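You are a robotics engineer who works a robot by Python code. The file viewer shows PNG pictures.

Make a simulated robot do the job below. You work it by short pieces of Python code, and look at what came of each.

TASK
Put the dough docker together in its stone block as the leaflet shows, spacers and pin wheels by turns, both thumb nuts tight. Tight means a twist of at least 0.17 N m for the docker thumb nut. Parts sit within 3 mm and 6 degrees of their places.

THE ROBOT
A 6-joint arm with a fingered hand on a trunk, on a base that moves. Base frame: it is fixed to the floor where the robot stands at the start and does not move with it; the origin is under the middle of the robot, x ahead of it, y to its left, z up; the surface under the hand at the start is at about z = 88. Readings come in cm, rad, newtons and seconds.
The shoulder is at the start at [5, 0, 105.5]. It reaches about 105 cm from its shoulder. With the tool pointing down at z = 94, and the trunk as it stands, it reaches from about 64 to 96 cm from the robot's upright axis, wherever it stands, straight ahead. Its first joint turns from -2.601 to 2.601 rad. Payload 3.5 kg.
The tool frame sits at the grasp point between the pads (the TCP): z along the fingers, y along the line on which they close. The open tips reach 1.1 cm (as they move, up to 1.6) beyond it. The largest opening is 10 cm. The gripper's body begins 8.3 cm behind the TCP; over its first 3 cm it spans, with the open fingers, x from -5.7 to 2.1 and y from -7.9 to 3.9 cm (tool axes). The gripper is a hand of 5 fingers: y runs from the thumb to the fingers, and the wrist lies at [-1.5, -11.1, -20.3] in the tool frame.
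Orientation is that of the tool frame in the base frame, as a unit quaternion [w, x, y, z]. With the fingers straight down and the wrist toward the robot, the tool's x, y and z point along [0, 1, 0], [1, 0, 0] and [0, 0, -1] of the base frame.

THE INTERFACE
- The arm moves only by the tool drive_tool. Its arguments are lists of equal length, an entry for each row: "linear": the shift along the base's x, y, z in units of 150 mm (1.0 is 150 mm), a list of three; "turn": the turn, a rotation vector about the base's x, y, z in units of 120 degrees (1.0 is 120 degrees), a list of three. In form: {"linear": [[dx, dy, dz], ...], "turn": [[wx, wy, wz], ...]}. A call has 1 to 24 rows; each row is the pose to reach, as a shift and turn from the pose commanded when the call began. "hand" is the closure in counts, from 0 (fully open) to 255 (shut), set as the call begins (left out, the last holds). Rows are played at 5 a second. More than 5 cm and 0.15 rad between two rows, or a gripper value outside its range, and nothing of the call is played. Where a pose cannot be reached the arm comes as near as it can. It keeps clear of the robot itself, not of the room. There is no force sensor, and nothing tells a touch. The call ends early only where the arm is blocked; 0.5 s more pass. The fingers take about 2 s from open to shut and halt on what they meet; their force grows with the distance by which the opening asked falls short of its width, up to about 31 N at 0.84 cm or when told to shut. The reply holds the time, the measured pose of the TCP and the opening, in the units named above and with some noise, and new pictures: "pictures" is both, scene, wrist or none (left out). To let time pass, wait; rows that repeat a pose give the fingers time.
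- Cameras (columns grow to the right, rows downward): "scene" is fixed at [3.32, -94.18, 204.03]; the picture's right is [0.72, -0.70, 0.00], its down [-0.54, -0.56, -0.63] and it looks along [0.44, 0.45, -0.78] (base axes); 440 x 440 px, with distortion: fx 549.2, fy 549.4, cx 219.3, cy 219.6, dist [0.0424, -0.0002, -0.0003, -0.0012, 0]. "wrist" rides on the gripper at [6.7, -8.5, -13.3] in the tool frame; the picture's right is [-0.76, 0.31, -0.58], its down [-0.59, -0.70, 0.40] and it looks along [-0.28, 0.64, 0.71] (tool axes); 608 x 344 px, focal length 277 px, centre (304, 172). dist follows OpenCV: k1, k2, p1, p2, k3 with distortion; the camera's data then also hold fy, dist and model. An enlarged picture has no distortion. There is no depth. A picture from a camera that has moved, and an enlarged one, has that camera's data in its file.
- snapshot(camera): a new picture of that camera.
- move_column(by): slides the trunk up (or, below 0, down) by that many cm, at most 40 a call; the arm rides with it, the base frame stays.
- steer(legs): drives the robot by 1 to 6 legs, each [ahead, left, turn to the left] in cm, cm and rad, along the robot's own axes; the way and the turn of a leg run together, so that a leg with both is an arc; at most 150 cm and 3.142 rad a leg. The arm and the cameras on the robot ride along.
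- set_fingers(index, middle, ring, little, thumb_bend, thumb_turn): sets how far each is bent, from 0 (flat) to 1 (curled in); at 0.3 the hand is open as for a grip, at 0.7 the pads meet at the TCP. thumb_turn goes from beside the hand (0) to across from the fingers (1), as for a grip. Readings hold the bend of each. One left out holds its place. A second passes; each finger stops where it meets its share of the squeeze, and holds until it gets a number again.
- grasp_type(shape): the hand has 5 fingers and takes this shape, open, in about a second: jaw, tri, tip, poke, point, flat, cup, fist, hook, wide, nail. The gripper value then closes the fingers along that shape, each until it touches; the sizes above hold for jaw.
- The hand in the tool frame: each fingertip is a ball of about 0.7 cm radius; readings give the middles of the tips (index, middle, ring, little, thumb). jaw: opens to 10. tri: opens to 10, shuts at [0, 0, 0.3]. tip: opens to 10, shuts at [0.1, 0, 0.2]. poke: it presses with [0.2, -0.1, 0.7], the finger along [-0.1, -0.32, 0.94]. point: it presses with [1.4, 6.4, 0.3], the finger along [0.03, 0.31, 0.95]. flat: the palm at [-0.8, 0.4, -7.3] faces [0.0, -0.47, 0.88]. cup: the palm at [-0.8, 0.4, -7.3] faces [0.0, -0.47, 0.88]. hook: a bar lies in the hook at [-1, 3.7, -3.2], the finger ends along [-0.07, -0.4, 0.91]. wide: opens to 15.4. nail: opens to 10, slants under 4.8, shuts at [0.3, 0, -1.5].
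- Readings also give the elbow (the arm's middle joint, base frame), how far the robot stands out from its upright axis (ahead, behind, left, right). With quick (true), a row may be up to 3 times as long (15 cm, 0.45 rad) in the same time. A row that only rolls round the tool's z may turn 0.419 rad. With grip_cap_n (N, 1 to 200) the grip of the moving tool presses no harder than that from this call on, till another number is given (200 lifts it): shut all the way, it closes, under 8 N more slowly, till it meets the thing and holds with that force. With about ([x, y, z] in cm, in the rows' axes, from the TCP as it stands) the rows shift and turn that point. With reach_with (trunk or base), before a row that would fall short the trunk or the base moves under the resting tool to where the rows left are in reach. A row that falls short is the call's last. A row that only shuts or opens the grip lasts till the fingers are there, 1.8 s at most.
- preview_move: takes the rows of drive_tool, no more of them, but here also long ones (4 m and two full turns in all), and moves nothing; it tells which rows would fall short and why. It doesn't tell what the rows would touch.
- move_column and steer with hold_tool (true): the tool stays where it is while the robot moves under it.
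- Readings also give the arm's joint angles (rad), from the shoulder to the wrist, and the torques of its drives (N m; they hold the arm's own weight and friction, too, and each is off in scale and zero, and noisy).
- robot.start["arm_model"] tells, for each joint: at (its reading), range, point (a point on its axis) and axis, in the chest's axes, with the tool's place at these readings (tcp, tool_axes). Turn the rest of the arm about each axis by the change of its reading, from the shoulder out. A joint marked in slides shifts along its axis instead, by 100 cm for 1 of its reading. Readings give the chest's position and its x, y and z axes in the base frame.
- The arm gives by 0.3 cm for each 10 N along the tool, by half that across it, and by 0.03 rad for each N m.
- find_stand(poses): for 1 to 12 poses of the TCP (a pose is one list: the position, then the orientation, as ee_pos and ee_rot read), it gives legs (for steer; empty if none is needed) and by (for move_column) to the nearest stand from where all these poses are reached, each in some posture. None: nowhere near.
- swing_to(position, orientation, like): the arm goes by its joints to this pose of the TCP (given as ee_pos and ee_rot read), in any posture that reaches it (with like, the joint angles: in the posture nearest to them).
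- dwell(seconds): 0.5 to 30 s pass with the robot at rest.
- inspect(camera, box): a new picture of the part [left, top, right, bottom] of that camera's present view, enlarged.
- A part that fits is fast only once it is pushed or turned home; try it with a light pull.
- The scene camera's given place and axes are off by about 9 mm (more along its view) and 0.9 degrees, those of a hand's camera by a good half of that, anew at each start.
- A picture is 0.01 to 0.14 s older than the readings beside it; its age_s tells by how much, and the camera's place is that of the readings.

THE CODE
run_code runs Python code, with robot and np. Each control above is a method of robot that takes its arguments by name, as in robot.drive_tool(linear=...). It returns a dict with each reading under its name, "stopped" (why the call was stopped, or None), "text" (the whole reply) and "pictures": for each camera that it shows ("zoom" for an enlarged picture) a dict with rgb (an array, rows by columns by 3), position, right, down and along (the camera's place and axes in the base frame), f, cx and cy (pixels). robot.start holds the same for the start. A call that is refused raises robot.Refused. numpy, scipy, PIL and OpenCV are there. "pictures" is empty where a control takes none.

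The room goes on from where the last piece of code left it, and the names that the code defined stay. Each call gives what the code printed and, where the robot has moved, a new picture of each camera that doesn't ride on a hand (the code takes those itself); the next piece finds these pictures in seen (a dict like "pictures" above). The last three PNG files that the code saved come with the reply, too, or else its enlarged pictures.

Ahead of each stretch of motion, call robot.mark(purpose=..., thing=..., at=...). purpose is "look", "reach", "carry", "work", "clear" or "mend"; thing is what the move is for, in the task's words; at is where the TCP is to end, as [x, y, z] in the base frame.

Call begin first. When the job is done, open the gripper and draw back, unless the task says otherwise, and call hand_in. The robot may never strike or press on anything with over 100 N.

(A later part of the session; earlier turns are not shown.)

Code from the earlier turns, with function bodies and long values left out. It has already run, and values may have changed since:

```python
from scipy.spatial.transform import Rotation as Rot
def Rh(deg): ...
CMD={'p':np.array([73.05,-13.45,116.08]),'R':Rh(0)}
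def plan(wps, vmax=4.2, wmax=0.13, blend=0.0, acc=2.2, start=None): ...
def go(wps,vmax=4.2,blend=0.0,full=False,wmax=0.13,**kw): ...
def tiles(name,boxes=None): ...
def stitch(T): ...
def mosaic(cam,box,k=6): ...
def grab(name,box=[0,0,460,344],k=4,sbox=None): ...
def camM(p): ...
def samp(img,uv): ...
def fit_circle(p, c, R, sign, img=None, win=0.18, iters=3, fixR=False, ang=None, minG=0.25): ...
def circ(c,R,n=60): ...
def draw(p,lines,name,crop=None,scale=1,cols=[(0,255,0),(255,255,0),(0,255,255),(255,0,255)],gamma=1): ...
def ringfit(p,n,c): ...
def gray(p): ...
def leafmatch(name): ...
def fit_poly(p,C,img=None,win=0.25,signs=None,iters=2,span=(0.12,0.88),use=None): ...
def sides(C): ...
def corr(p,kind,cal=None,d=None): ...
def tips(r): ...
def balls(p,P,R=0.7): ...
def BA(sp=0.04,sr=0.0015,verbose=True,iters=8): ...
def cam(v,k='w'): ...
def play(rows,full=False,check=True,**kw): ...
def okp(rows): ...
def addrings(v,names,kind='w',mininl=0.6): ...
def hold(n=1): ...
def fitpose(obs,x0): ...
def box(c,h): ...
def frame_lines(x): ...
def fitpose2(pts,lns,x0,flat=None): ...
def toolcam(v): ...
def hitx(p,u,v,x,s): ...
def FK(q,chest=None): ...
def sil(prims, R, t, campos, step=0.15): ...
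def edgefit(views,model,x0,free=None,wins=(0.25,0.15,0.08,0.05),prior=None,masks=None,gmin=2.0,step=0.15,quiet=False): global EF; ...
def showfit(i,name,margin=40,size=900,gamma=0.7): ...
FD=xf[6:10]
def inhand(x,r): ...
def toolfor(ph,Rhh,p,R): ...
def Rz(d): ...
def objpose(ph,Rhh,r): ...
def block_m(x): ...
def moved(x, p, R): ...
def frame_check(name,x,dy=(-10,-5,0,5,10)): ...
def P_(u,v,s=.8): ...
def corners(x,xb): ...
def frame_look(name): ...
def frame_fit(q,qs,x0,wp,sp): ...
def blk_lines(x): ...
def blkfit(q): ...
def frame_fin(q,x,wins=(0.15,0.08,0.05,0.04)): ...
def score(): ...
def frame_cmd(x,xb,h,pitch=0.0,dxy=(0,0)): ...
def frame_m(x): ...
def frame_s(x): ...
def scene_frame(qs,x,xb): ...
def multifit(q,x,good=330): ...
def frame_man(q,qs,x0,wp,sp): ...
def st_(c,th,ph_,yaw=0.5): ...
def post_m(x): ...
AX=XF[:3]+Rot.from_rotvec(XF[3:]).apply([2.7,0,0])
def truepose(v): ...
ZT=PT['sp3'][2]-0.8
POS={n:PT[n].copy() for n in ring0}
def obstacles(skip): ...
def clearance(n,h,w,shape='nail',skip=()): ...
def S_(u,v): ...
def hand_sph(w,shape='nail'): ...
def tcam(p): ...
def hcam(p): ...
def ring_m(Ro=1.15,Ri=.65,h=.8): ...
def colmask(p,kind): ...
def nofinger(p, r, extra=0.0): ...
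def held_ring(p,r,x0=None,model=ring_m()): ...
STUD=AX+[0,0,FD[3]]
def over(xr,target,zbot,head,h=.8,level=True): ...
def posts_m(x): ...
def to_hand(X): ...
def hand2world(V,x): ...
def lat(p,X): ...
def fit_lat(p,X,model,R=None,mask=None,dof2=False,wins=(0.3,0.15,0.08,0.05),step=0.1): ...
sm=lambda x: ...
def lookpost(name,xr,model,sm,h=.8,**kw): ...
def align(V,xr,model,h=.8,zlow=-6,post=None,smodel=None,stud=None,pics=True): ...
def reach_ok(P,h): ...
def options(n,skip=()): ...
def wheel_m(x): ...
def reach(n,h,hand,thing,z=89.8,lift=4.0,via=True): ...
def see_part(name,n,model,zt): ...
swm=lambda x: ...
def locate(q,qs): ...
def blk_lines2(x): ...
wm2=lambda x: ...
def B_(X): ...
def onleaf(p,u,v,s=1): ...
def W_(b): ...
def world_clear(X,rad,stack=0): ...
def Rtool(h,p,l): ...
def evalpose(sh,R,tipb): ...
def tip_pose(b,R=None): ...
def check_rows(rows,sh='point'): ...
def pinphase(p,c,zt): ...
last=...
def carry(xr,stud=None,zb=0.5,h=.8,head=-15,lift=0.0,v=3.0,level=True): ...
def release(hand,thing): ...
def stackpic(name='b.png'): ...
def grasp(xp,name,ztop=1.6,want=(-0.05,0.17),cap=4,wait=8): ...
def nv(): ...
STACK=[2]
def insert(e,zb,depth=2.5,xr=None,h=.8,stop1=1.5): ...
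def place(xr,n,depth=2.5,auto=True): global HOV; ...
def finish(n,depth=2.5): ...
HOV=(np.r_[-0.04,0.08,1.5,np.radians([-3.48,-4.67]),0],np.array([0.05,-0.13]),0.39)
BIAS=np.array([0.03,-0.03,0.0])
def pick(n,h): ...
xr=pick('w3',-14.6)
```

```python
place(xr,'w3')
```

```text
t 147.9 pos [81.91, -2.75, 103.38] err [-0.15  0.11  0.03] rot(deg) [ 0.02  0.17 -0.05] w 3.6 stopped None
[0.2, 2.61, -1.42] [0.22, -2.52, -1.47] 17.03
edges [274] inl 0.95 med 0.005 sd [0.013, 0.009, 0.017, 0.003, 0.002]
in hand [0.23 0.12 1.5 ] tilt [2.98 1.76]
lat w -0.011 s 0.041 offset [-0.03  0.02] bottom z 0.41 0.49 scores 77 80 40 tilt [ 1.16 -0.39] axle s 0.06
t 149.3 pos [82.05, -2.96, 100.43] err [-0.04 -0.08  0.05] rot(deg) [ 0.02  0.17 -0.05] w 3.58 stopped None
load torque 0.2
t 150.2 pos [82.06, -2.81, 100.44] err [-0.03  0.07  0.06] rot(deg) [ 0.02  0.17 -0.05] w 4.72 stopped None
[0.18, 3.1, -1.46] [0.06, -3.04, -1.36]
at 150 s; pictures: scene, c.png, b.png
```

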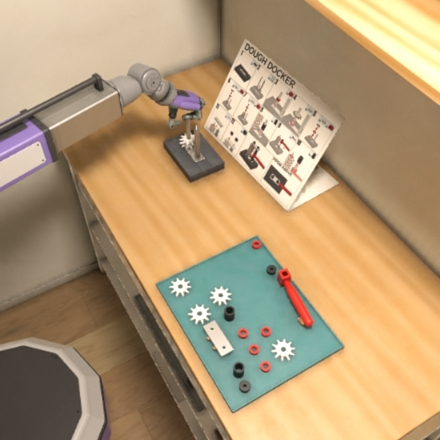

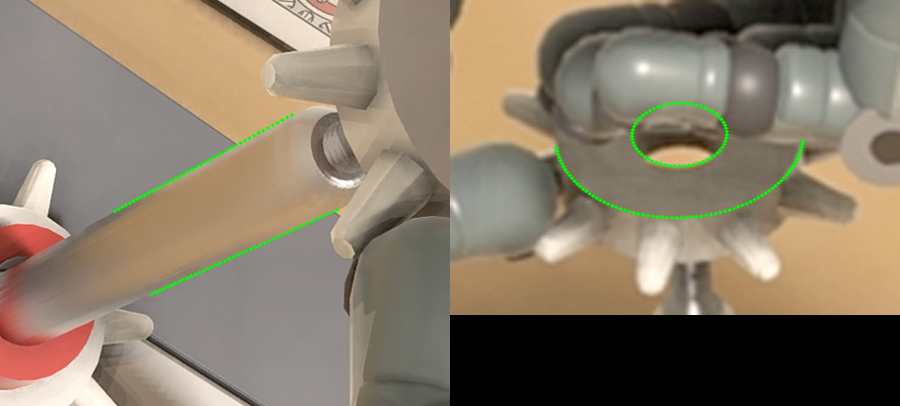

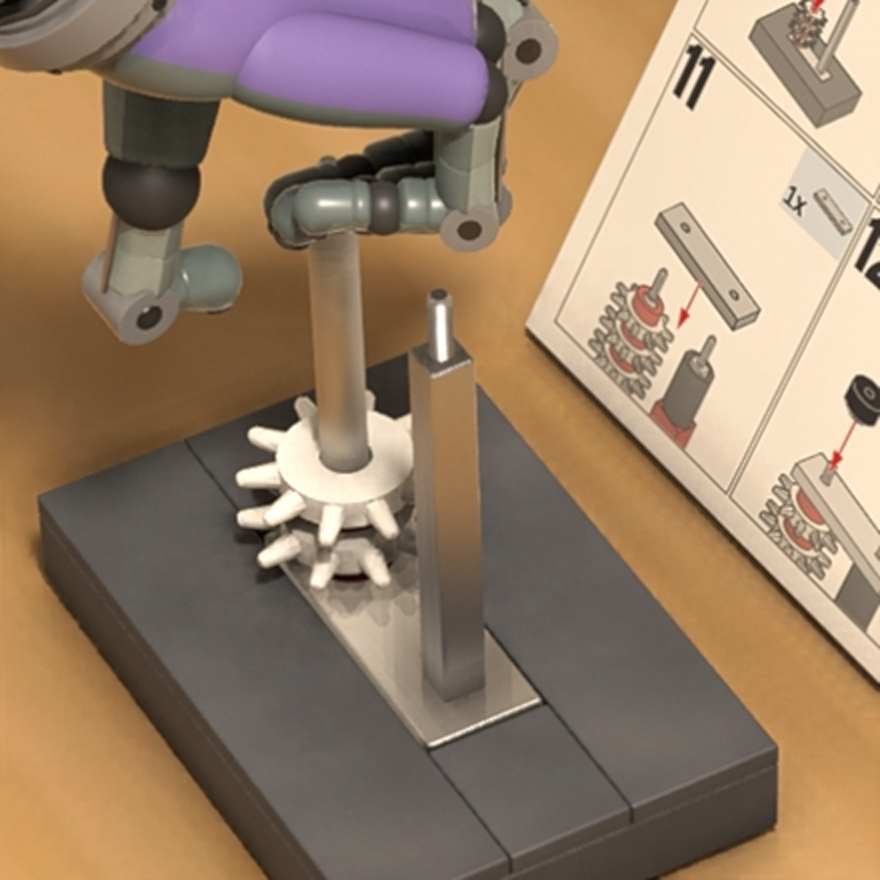

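```python
print([o for o in options('sp7') if o[1]>0.2]); xr=pick('sp7',-66)
```

```text
[(-75.0, 0.22), (-72.0, 0.43), (-69.0, 0.65), (-66.0, 0.6), (-63.0, 0.37)]
t 156.2 pos [46.74, -65.05, 89.75] err [-0.07  0.16 -0.05] rot(deg) [-0.16  0.2  -0.23] w 3.43 stopped None
[0.2, 2.48, -1.28] [0.17, -2.46, -1.6] 17.08
part in hand [-0.03  0.09 -0.14] expected [-0.05  0.12 -0.07] score 269
t 157.0 pos [46.7, -65.34, 88.18] err [-0.   -0.06  0.15] rot(deg) [-0.25  0.06 -0.23] w 3.44 stopped None
contact torque 2.7
t 159.6 pos [46.68, -65.33, 88.19] err [-0.02 -0.05  0.16] rot(deg) [-0.16  0.2  -0.23] w 1.88 stopped None
[0.26, 1.49, -1.51] [0.2, -1.79, -1.5] 0.0
edges [222] inl 0.98 med 0.003 sd [0.013, 0.009, 0.018, 0.003, 0.004]
in hand [-0.1   0.17  1.57] tilt [-0.07 -1.94]
at 160 s; pictures: scene, a.png, b.png
```

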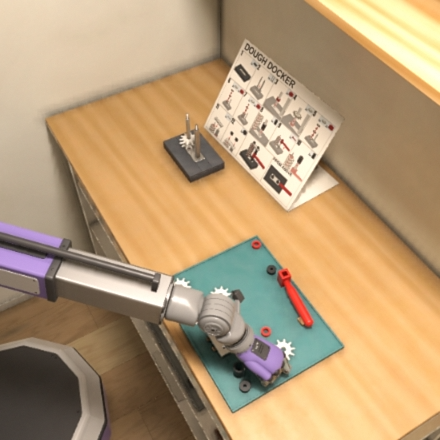

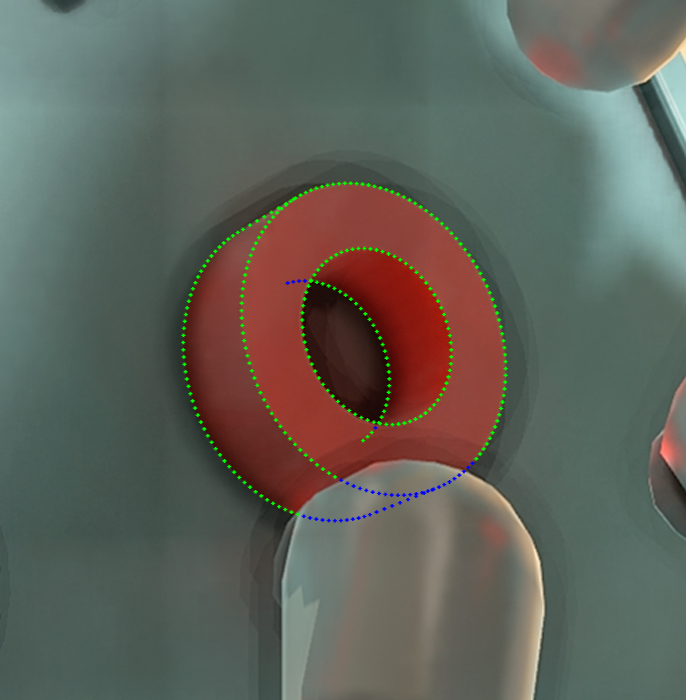

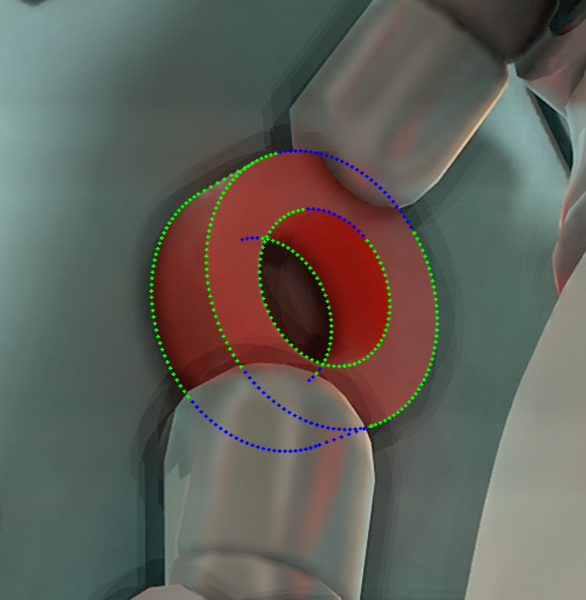

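```python
def carry(xr,stud=None,zb=0.5,h=.8,head=-15,lift=1.2,v=3.0,level=True,up=4.0,side=(-7.5,-6.5)):
    stud=STUD if stud is None else stud
    p_,R_=over(xr,stud,stud[2]+zb,head,h=h,level=level); p_=p_+BIAS; p0=CMD['p'].copy(); A=p_+[*side,0]; d=(A-p0)*[1,1,0]; d/=np.linalg.norm(d)
    hi=max(0,STUD[2]+0.5-(stud[2]+zb))
    mid=Rot.from_rotvec((R_*CMD['R'].inv()).as_rotvec()*0.06)*CMD['R']
    def mk(v,start=None,first=True):
        W=([(p0+[0,0,lift],None,0.8)] if first else [])+[(p0+d*1.5+[0,0,lift+up],mid,2.4),(A+[0,0,1.0+hi],R_,v),(p_+[0,0,0.9+hi],R_,2.6),(p_,R_,0.9)]
        return plan(W,blend=1.3,wmax=0.13,acc=1.0,start=start)
    for vv in np.arange(v,4.01,0.25):
        rows=mk(vv)
        if len(rows)<=24: break
    else:
        go([(p0+[0,0,lift+1.3],None)],vmax=0.8)
        for vv in np.arange(v,4.6,0.25):
            rows=mk(vv,first=False)
            if len(rows)<=24: break
    print('rows',len(rows),'v',vv)
    r=play(rows); print(r['fingertips'][0],r['fingertips'][4],r['joint torques'][1]); return r
place(xr,'sp7')
```

```text
t 160.8 pos [46.62, -65.32, 90.55] err [-0.08 -0.04  0.02] rot(deg) [-0.16  0.2  -0.23] w 1.83 stopped None
rows 24 v 4.0
t 166.7 pos [82.37, -3.13, 103.43] err [ 0.11 -0.25  0.09] rot(deg) [-0.15  0.18 -0.04] w 1.74 stopped None
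[0.26, 1.49, -1.51] [0.3, -1.84, -1.54] 17.5
edges [219] inl 0.98 med 0.004 sd [0.013, 0.009, 0.019, 0.004, 0.004]
in hand [-0.06  0.22  1.49] tilt [ 0.43 -4.56]
lat w 0.066 s -0.089 offset [ 0.1  -0.02] bottom z 0.54 0.57 scores 69 67 65 tilt [ 0.84 -1.96] axle s 0.059
t 168.4 pos [82.17, -2.86, 100.36] err [0.04 0.01 0.07] rot(deg) [-0.15  0.15 -0.15] w 1.82 stopped None
load torque -0.6
t 170.2 pos [82.16, -2.86, 100.38] err [0.03 0.01 0.09] rot(deg) [-0.15  0.15 -0.15] w 3.55 stopped None
[0.11, 2.44, -1.39] [0.19, -2.48, -1.54]
at 170 s; pictures: scene, c.png, b.png
```

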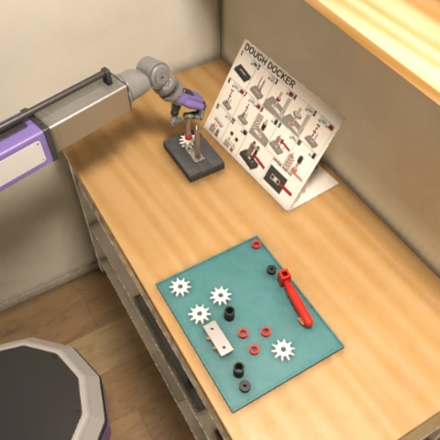

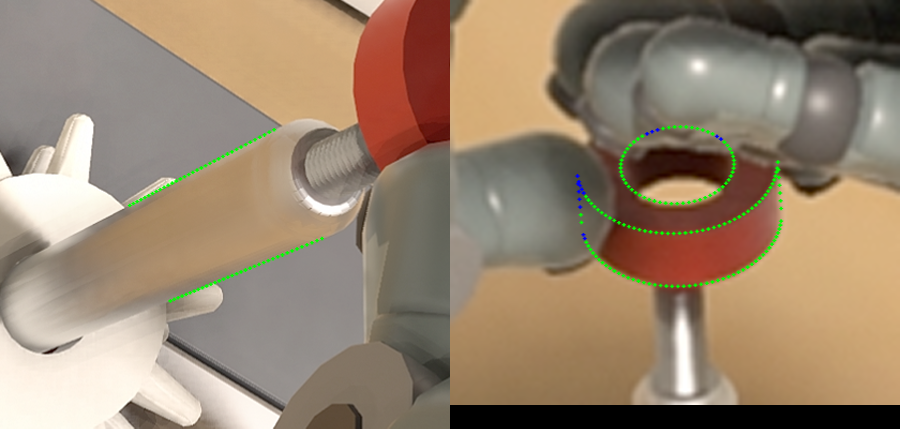

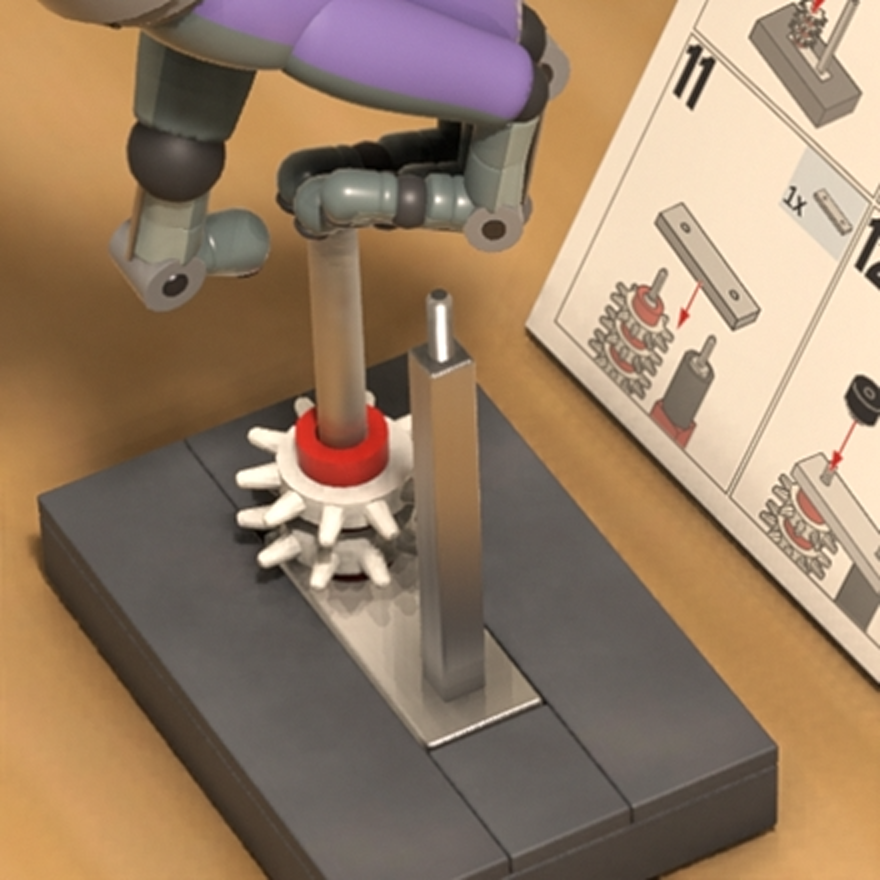

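```python
def reach(n,h,hand,thing,z=89.8,lift=4.0,zend=88.1,offs=(-0.05,0.12),R=None,c=None):
    c=POS[n] if c is None else c; R=Rh(h) if R is None else R; off=Rz(h).apply([*offs,0]); P=np.r_[c[:2]-off[:2],z]; p0=CMD['p'].copy()
    robot.mark(purpose='reach',thing=thing,at=[float(P[0]),float(P[1]),zend])
    d=(P-p0)*[1,1,0]; d/=np.linalg.norm(d); h0=(CMD['R']*Rh(0).inv()).as_euler('ZYX',degrees=True)[0]
    for v in(3.8,4.2,4.6,4.8):
        rows=plan([(p0+[0,0,lift],None,2.2),(p0+d*9+[0,0,lift+0.6],Rh(h0+(h-h0)*.15)),(P-d*3+[0,0,6],R),(P+[0,0,2.5],R,2.5),(P,R,1.5)],vmax=v,blend=1.0,wmax=0.14)
        if len(rows)<=24: break
    r=play(rows,hand=hand); print(len(rows),r['fingertips'][0],r['fingertips'][4],r['joint torques'][1]); return r
print(options('w6')); xr=pick('w6',-19.1)
```

```text
[(-127.1, 0.56), (-91.1, -0.35), (-55.1, -0.34), (-19.1, 0.67)]
t 176.0 pos [52.86, -65.43, 89.74] err [ 0.07 -0.05 -0.06] rot(deg) [-0.13  0.19  0.04] w 4.66 stopped None
24 [0.09, 3.15, -1.39] [0.15, -2.99, -1.28] 18.92
part in hand [-0.13  0.15 -0.06] expected [-0.05  0.12 -0.07] score 244
gap angle -0.35851293487561975
t 177.1 pos [52.46, -65.26, 88.21] err [-0.07  0.04  0.13] rot(deg) [-0.13  0.19  0.04] w 4.64 stopped None
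contact torque 3.3
t 179.7 pos [52.48, -65.32, 88.33] err [-0.05 -0.02  0.25] rot(deg) [-0.09 -0.07 -0.12] w 3.5 stopped None
[0.21, 2.51, -1.46] [0.16, -2.49, -1.52] 3.3
edges [278] inl 0.96 med 0.004 sd [0.011, 0.008, 0.015, 0.002, 0.002]
in hand [0.21 0.15 1.53] tilt [1.06 1.83]
at 180 s; pictures: scene, a.png, b.png
```

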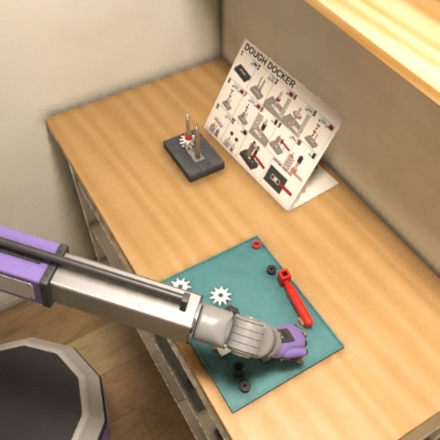

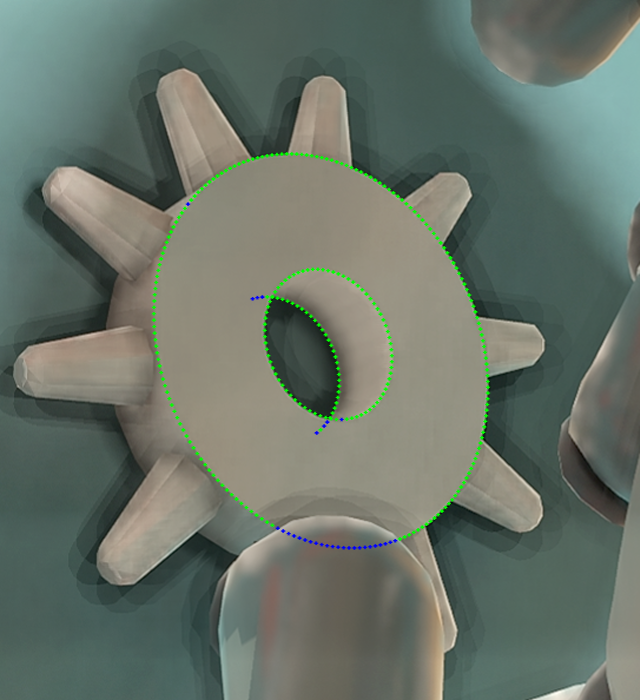

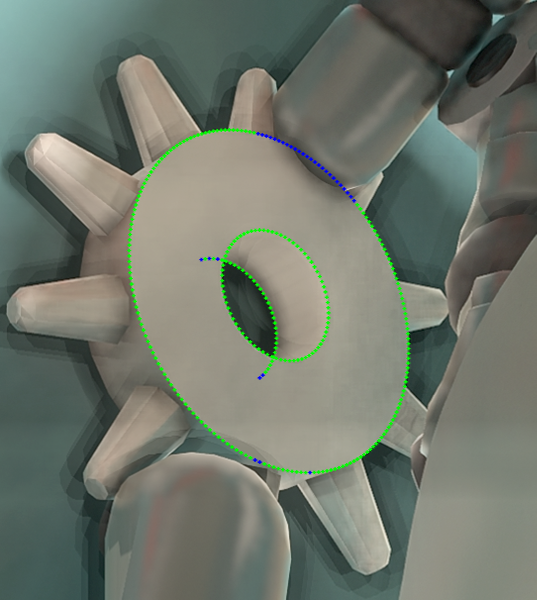

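```python
robot.mark(purpose='carry',thing='pin wheel',at=[float(AX[0]),float(AX[1]),100.4])
r=go([(CMD['p']+[0,0,2.5],None)],vmax=0.8); print(r['fingertips'])
V=grab(nv(),box=[225,140,365,285],k=6); xr=held_ring(V['w'],last,xr,wheel_m); showfit(0,'a.png',size=700,margin=170);
```

```text
t 181.0 pos [52.42, -65.24, 90.77] err [-0.11  0.06  0.19] rot(deg) [-0.13  0.19 -0.02] w 3.41 stopped None
[[0.21, 2.51, -1.46], [-0.8, -1.51, -4.07], [-2.36, -1.89, -4.63], [-3.2, -1.7, -5.51], [0.16, -2.49, -1.52]]
edges [273] inl 0.96 med 0.005 sd [0.012, 0.008, 0.016, 0.002, 0.002]
in hand [0.21 0.15 1.49] tilt [2.35 2.81]
at 181 s; pictures: scene, a.png
```

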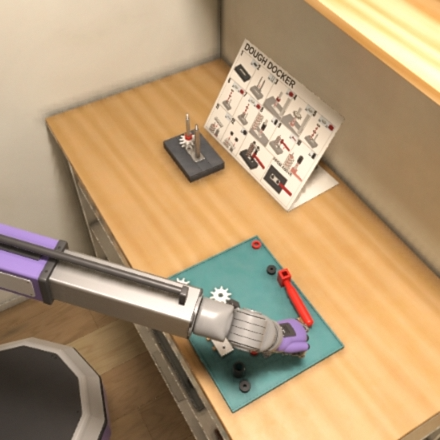

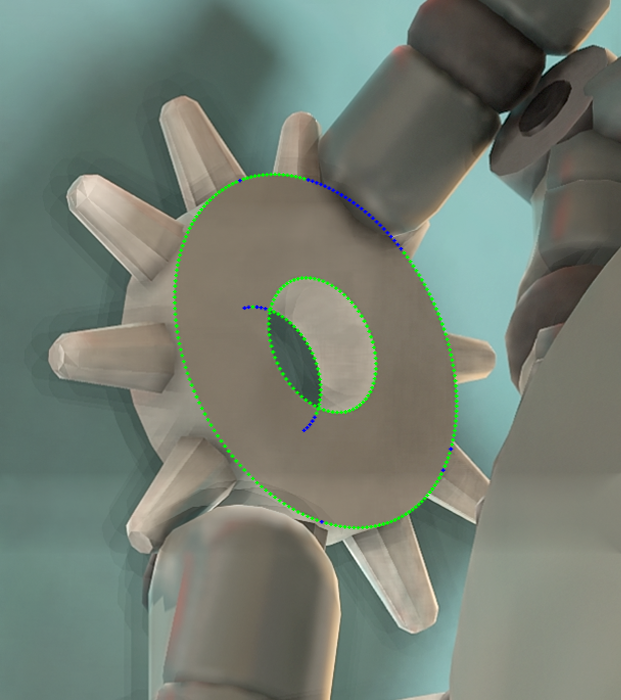

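```python
r=robot.dwell(seconds=1.5); last=r; print(r['clock'],r['gripper_width'],r['fingertips'][0],r['fingertips'][4],r['fingertips'][1],r['bend'])
V=grab(nv(),box=[225,140,365,285],k=6); xr=held_ring(V['w'],last,xr,wheel_m); showfit(0,'a.png',size=700,margin=170);
```

```text
182.5 3.41 [0.21, 2.51, -1.46] [0.16, -2.49, -1.52] [-0.8, -1.51, -4.07] [0.68, 0.96, 0.98, 1.0, 0.46, 1.0]
edges [275] inl 0.96 med 0.005 sd [0.012, 0.009, 0.017, 0.002, 0.002]
in hand [0.2  0.15 1.49] tilt [2.34 2.84]
at 183 s; pictures: scene, a.png
```

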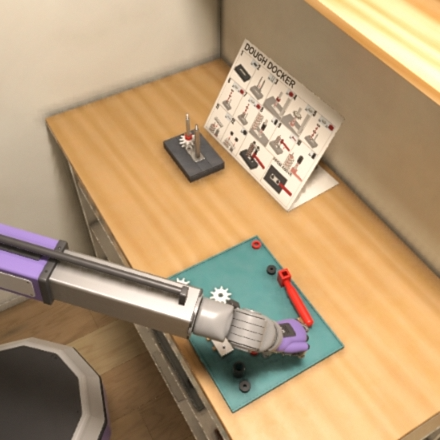

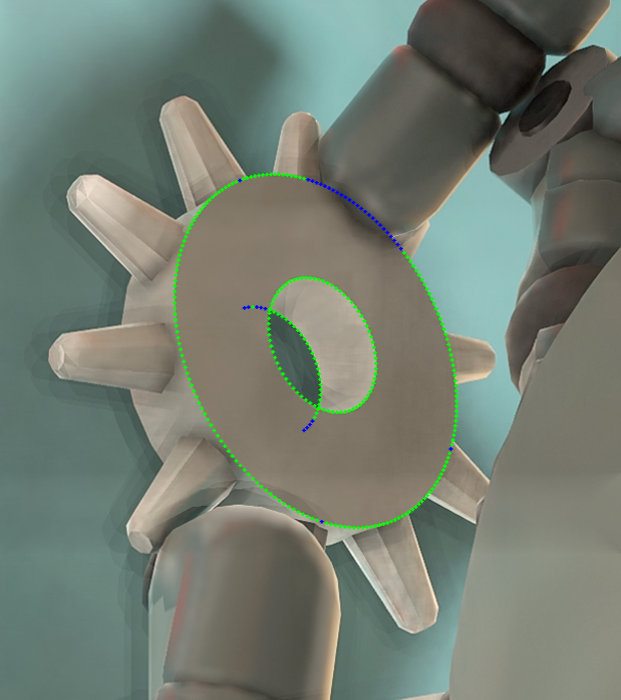

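```python
def place(xr,n,depth=2.5,auto=True,lifted=False):
    w=n[0]=='w'; model=wheel_m if w else ring_m(); thing='pin wheel' if w else 'spacer'
    robot.mark(purpose='carry',thing=thing,at=[float(AX[0]),float(AX[1]),100.4])
    x=xr.copy(); x[3:5]=np.radians([2.3,2.0] if w else [-1,-4]); x[2]=1.49
    if w:
        p_,R_=over(x,STUD,STUD[2]+0.5,-15); p_=p_+BIAS; p0=CMD['p'].copy(); A=p_+[-7.5,-6.5,1.0]; d=(A-p0)*[1,1,0]; L=np.linalg.norm(d); d/=L
        W=([] if lifted else [(p0+[0,0,1.2],None,0.8)])+[(np.r_[(p0+d*1.5)[:2],93.5],None,2.0)]
        tail=[(A,R_,3.0),(p_+[0,0,0.9],R_,2.2),(p_,R_,0.8)]
        rows=plan(W+tail,blend=1.3,wmax=0.11,acc=0.9)
        if len(rows)<=24: r=play(rows)
        else:
            M=np.r_[(A-d*9)[:2],100]; r=play(plan(W+[(M,R_,3.0)],blend=1.3,wmax=0.11,acc=0.7)); print(r['fingertips'][0],r['fingertips'][4]); assert r['gripper_width']>3.2,'lost'
            r=play(plan(tail,blend=1.3,wmax=0.11,acc=0.7))
        print(r['fingertips'][0],r['fingertips'][4],r['joint torques'][1])
    else: r=carry(x,lift=1.2)
    assert r['gripper_width']>(3.0 if w else 1.2),'lost'
    top=-FD[3]+0.8*STACK[0]
    xr,e,zb=lookpost(nv(),x,model,swm if w else sm,zlow=max(-8,min(top+3.3,-3.3)))
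    global HOV; HOV=(xr,e,zb)
    assert np.linalg.norm(e)<0.4 and abs(zb-0.45)<0.35 and np.degrees(np.linalg.norm(xr[3:5]-x[3:5]))<8
    if not auto: return xr,e,zb
    finish(n,depth)
place(xr,'w6',lifted=True)
```

```text
t 187.7 pos [71.24, -17.94, 99.94] err [-0.03 -0.17 -0.06] rot(deg) [ 0.12  0.04 -0.2 ] w 3.4 stopped None
[0.16, 2.39, -1.46] [0.16, -2.49, -1.52]
t 190.2 pos [82.13, -2.91, 103.23] err [ 0.06 -0.01 -0.12] rot(deg) [-0.02  0.22 -0.21] w 3.4 stopped None
[0.16, 2.39, -1.46] [0.16, -2.49, -1.52] 17.27
edges [272] inl 0.98 med 0.004 sd [0.011, 0.008, 0.015, 0.002, 0.002]
in hand [0.23 0.13 1.46] tilt [3.13 2.97]
lat w 0.083 s -0.118 offset [ 0.13 -0.03] bottom z 0.42 0.43 scores 53 51 50 tilt [1.06 0.76] axle s 0.06
t 191.6 pos [82.12, -3.0, 100.31] err [ 0.17 -0.12 -0.11] rot(deg) [-0.12  0.2  -0.21] w 3.4 stopped None
load torque 0.3
t 192.8 pos [82.11, -2.99, 100.34] err [ 0.16 -0.11 -0.08] rot(deg) [-0.12  0.2  -0.21] w 4.7 stopped None
[0.16, 3.01, -1.45] [0.11, -3.1, -1.25]
at 193 s; pictures: scene, c.png, b.png
```

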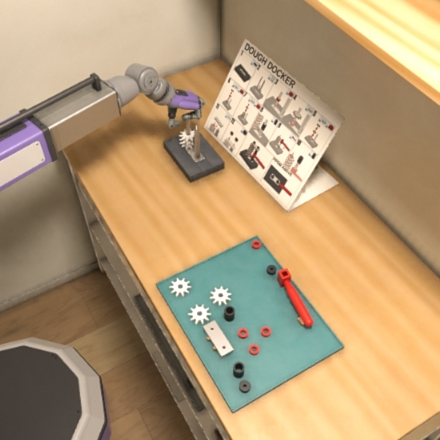

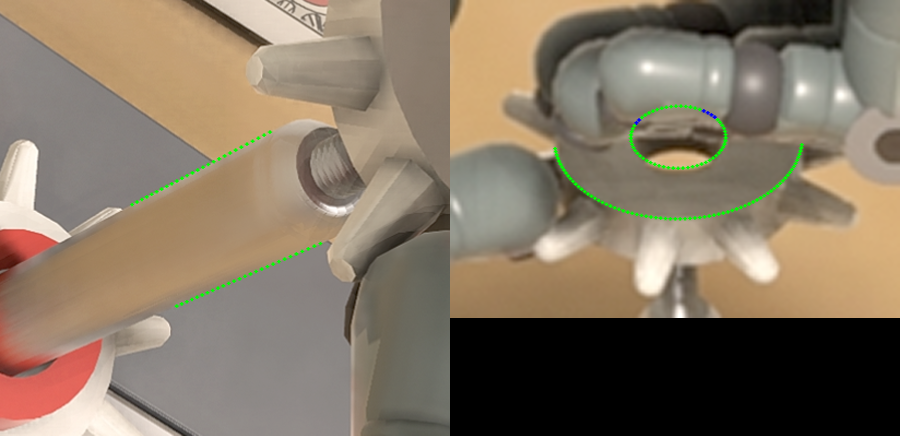

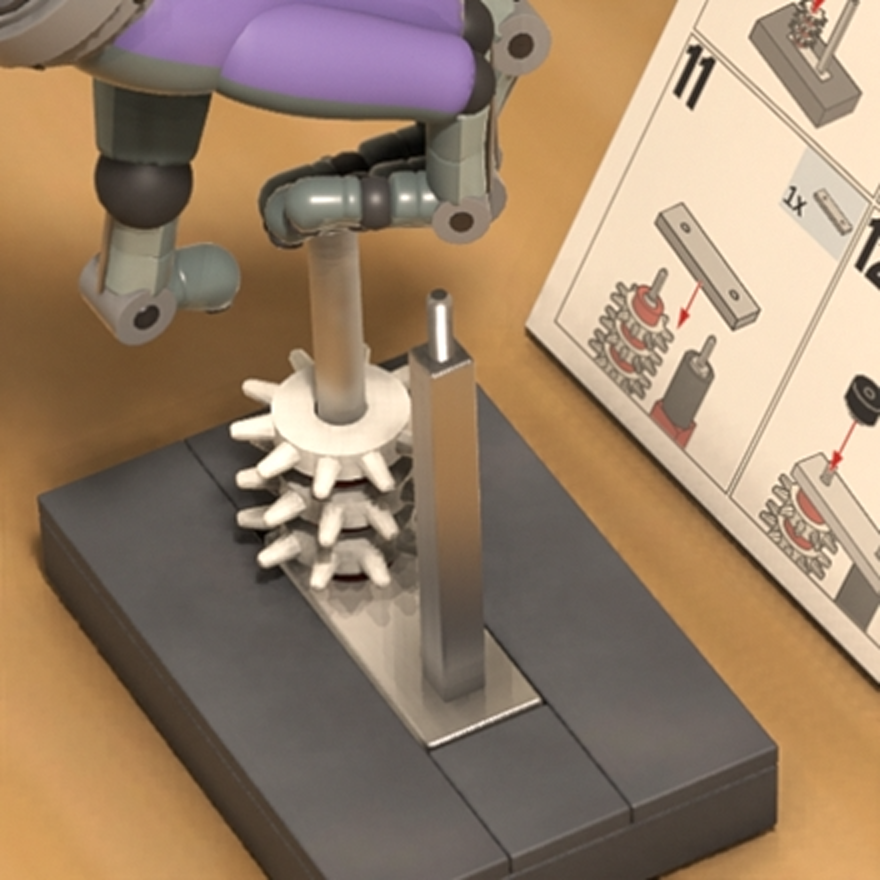

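```python
import inspect as _i
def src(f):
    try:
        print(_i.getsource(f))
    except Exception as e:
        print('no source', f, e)
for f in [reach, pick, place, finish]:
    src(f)
print(STACK, POS, CMD)
```

```text
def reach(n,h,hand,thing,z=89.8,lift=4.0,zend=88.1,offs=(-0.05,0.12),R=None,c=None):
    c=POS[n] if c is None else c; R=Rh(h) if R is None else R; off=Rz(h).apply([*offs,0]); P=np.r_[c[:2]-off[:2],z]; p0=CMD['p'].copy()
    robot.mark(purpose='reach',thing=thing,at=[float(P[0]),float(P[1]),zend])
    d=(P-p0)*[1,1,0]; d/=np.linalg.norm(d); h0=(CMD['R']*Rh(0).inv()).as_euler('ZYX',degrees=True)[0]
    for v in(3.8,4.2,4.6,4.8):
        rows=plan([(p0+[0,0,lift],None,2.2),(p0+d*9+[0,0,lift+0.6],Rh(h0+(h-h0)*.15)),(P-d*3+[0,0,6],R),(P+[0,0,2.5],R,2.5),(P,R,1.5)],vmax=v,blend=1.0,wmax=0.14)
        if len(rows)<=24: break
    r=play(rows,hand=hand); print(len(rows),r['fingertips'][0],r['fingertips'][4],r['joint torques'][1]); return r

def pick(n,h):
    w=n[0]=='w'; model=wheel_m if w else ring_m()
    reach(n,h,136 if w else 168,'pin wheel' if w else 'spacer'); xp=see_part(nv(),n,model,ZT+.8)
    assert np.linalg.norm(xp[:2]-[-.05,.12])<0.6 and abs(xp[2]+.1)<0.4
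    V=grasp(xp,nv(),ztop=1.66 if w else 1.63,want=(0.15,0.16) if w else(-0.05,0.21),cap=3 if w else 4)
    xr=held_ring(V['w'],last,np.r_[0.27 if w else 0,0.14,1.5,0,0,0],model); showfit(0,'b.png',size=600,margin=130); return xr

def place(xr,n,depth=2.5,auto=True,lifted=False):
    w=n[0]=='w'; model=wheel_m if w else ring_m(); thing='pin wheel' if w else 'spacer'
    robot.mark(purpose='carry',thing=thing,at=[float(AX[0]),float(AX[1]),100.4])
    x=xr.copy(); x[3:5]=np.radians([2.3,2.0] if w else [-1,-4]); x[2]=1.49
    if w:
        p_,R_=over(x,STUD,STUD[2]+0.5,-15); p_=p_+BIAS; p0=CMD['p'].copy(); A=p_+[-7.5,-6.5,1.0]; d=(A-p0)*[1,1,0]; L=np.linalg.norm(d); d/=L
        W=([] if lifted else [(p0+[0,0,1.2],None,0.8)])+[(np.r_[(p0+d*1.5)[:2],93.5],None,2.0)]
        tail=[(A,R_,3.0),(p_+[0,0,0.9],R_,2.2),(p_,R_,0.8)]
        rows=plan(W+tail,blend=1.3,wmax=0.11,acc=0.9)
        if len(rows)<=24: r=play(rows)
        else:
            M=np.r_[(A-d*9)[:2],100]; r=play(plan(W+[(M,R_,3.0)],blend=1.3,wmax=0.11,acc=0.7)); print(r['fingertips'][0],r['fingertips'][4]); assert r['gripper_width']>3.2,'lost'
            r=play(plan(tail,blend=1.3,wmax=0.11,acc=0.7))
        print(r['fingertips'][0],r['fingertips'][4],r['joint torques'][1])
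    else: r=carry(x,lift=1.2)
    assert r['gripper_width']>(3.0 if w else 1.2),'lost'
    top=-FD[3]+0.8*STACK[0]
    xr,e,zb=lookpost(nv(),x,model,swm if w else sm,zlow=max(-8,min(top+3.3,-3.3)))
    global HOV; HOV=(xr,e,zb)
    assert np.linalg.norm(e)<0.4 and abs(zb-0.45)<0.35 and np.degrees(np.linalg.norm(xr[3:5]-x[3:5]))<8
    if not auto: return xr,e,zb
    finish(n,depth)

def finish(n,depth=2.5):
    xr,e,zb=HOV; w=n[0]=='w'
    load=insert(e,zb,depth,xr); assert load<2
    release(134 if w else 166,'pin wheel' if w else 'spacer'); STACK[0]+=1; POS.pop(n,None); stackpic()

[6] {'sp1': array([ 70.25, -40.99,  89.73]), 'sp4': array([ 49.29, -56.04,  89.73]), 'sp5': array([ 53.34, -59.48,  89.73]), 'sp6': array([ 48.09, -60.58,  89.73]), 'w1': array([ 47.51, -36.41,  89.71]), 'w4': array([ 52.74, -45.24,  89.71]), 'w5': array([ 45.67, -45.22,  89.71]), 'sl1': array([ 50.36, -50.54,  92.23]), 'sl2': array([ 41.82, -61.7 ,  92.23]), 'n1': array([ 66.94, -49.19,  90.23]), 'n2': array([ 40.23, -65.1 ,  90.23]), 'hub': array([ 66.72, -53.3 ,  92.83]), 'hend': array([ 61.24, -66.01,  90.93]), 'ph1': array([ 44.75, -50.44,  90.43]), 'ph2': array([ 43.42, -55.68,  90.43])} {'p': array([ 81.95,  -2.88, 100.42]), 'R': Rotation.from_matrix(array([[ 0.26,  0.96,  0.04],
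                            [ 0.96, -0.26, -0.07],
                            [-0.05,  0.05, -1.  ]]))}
at 193 s; pictures: none, as the robot has not moved
```

```python
for n in ['sp5','w4','sp4','w5','sp6','w1','sp1']:
    print(n); options(n)
stackpic()
```

```text
sp5
w4
sp4
w5
sp6
w1
sp1
at 193 s; pictures: b.png
```

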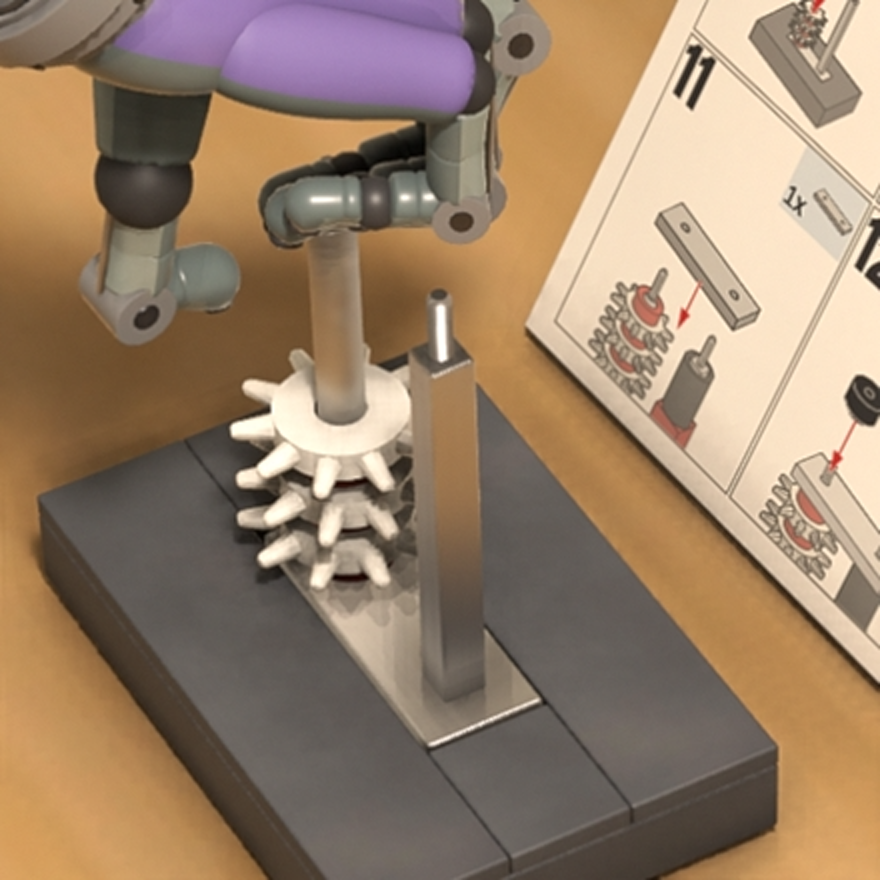

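```python
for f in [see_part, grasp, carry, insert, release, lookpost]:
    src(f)
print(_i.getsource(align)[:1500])
for n in ['sp5','w4']:
    print(n, options(n))
```

```text
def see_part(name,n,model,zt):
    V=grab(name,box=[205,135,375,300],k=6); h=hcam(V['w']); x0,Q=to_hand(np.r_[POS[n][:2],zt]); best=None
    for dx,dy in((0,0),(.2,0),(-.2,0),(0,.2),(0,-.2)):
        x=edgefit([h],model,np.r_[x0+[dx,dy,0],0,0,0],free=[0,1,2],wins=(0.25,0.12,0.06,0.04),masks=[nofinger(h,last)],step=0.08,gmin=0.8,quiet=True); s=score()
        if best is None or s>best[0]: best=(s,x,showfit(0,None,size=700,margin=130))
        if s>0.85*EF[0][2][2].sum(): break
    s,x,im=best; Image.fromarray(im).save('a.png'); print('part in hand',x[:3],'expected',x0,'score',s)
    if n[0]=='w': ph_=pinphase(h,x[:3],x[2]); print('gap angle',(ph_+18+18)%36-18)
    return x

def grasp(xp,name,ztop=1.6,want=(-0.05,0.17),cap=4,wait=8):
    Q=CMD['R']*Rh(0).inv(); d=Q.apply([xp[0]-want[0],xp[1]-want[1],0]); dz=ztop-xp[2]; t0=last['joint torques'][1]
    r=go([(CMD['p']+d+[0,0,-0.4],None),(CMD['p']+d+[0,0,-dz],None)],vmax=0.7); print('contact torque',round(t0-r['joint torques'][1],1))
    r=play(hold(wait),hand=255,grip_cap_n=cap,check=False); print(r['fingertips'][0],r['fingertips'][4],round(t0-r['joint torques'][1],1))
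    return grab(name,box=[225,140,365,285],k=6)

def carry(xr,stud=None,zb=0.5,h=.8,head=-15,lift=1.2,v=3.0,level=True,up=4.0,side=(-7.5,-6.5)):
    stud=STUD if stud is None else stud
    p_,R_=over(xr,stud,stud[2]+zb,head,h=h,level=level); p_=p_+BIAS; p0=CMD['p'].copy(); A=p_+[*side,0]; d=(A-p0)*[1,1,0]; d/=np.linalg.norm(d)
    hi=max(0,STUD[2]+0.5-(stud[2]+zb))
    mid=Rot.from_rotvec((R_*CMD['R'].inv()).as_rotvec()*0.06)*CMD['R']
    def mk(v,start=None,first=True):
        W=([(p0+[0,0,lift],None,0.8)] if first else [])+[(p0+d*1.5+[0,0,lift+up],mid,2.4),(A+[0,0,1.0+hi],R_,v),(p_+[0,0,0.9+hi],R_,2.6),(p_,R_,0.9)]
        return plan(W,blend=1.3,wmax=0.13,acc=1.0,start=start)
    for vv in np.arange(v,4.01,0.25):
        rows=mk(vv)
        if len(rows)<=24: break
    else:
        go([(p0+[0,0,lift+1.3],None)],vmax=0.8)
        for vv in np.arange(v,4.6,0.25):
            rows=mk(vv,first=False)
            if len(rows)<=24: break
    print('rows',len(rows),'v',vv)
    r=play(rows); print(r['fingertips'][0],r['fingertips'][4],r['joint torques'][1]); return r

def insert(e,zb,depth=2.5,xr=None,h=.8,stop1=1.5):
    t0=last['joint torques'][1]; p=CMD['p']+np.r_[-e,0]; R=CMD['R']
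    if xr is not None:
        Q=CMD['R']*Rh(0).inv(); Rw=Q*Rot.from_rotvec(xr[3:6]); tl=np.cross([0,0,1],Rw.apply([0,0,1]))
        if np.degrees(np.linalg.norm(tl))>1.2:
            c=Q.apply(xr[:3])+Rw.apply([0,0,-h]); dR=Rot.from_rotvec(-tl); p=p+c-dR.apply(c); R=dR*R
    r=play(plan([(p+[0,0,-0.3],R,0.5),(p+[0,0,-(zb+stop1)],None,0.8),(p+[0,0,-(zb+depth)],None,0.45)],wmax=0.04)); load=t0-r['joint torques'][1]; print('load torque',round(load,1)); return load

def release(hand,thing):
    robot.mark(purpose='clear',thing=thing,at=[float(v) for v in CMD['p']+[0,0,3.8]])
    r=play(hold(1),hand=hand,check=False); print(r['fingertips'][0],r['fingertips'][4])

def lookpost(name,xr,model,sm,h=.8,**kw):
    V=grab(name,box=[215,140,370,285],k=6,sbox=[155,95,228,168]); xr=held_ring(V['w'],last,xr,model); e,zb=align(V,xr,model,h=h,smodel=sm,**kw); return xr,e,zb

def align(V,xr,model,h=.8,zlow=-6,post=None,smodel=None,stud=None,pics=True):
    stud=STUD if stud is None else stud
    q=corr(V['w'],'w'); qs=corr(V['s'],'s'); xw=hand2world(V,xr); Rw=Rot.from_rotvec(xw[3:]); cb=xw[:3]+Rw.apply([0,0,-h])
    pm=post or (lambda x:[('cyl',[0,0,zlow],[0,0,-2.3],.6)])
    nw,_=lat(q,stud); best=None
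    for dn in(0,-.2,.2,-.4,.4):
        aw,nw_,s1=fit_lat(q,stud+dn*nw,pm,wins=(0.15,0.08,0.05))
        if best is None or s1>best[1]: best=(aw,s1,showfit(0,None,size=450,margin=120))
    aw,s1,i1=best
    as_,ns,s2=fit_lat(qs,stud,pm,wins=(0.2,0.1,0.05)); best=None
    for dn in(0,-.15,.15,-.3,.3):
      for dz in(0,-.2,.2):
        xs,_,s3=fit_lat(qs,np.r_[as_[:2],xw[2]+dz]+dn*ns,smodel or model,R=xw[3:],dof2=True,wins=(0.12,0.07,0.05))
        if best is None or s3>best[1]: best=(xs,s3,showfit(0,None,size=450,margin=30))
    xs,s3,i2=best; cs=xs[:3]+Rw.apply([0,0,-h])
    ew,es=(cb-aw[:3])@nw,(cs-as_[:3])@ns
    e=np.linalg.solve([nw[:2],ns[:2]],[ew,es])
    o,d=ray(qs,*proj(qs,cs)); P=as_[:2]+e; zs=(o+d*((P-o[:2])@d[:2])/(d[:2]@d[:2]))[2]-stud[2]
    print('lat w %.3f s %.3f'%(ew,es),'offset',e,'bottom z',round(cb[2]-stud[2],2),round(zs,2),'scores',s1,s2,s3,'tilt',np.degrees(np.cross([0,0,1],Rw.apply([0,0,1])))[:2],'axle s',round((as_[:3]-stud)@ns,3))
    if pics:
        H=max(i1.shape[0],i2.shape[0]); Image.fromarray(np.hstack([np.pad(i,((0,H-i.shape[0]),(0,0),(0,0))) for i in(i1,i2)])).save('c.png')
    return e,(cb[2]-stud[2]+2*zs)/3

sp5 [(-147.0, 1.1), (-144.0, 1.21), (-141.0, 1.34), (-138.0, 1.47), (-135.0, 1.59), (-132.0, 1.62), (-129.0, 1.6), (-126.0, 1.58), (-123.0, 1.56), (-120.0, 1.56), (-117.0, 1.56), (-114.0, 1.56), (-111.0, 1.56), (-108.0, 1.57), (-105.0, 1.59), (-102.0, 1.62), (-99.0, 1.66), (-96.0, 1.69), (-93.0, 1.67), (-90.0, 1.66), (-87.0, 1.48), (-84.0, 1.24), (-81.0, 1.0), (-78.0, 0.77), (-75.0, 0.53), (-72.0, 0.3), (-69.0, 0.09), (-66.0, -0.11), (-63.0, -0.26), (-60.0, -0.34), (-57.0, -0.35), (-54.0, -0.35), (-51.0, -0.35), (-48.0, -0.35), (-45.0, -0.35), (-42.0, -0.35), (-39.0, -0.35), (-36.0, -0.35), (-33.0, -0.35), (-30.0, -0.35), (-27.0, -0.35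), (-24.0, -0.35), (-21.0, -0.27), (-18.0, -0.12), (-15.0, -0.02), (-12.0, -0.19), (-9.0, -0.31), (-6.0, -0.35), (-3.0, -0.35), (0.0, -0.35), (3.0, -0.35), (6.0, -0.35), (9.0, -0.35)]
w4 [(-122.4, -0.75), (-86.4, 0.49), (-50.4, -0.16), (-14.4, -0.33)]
at 193 s; pictures: none, as the robot has not moved
```

```python
xr=pick('sp5',-81)
```

```text
t 198.5 pos [53.13, -59.46, 89.86] err [-0.1   0.09  0.06] rot(deg) [0.21 0.25 0.29] w 3.48 stopped None
23 [0.2, 2.53, -1.46] [0.24, -2.54, -1.51] 17.1
part in hand [-0.02  0.05 -0.1 ] expected [-0.05  0.12 -0.07] score 272
t 199.4 pos [53.11, -59.66, 88.21] err [ 0.04 -0.06  0.14] rot(deg) [0.22 0.13 0.29] w 3.48 stopped None
contact torque 2.2
t 202.2 pos [53.11, -59.64, 88.29] err [ 0.04 -0.04  0.22] rot(deg) [0.22 0.13 0.29] w 1.65 stopped None
[0.35, 1.47, -1.44] [0.32, -1.73, -1.49] 2.2
edges [217] inl 1.0 med 0.003 sd [0.013, 0.009, 0.018, 0.003, 0.004]
in hand [-0.05  0.23  1.53] tilt [ 0.24 -1.48]
at 202 s; pictures: scene, a.png, b.png
```

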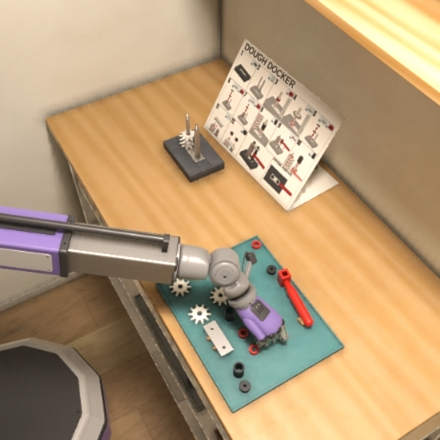

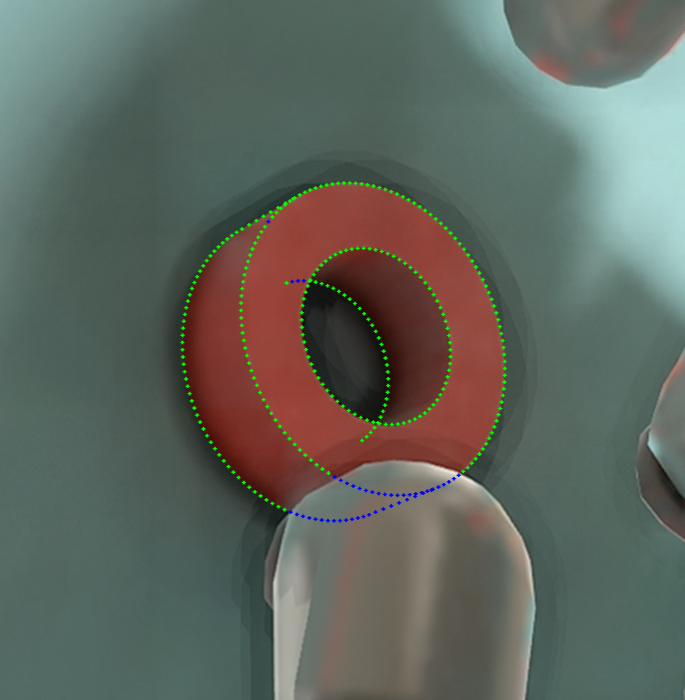

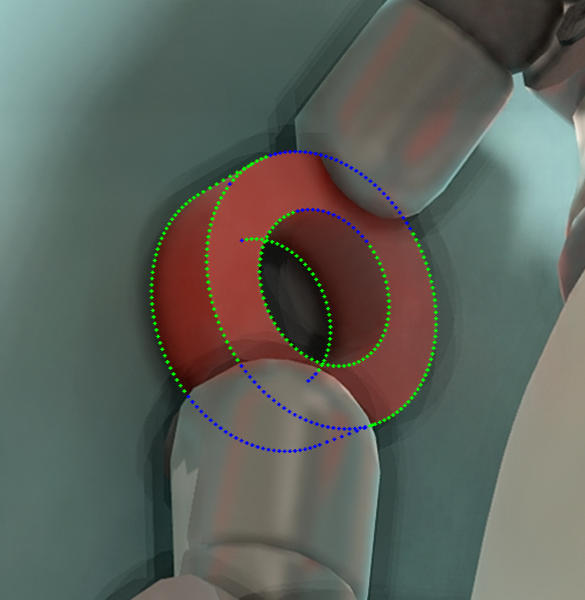

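```python
place(xr,'sp5')
```

```text
rows 24 v 4.0
t 208.1 pos [82.19, -2.78, 103.34] err [ 0.03  0.14 -0.01] rot(deg) [-0.24 -0.07 -0.36] w 1.64 stopped None
[0.22, 1.51, -1.38] [0.32, -1.73, -1.49] 17.53
edges [216] inl 0.98 med 0.004 sd [0.013, 0.009, 0.018, 0.004, 0.004]
in hand [-0.04  0.22  1.42] tilt [-1.04 -4.56]
lat w 0.070 s 0.005 offset [0.04 0.06] bottom z 0.42 0.38 scores 36 36 57 tilt [-0.34 -0.58] axle s 0.061
t 209.6 pos [82.19, -2.91, 100.44] err [ 0.07  0.07 -0.01] rot(deg) [-0.24 -0.07 -0.36] w 1.62 stopped None
load torque 0.5
t 211.3 pos [82.19, -2.9, 100.46] err [0.07 0.08 0.01] rot(deg) [-0.24 -0.07 -0.36] w 3.55 stopped None
[0.22, 2.51, -1.45] [0.17, -2.48, -1.51]
at 211 s; pictures: scene, c.png, b.png
```

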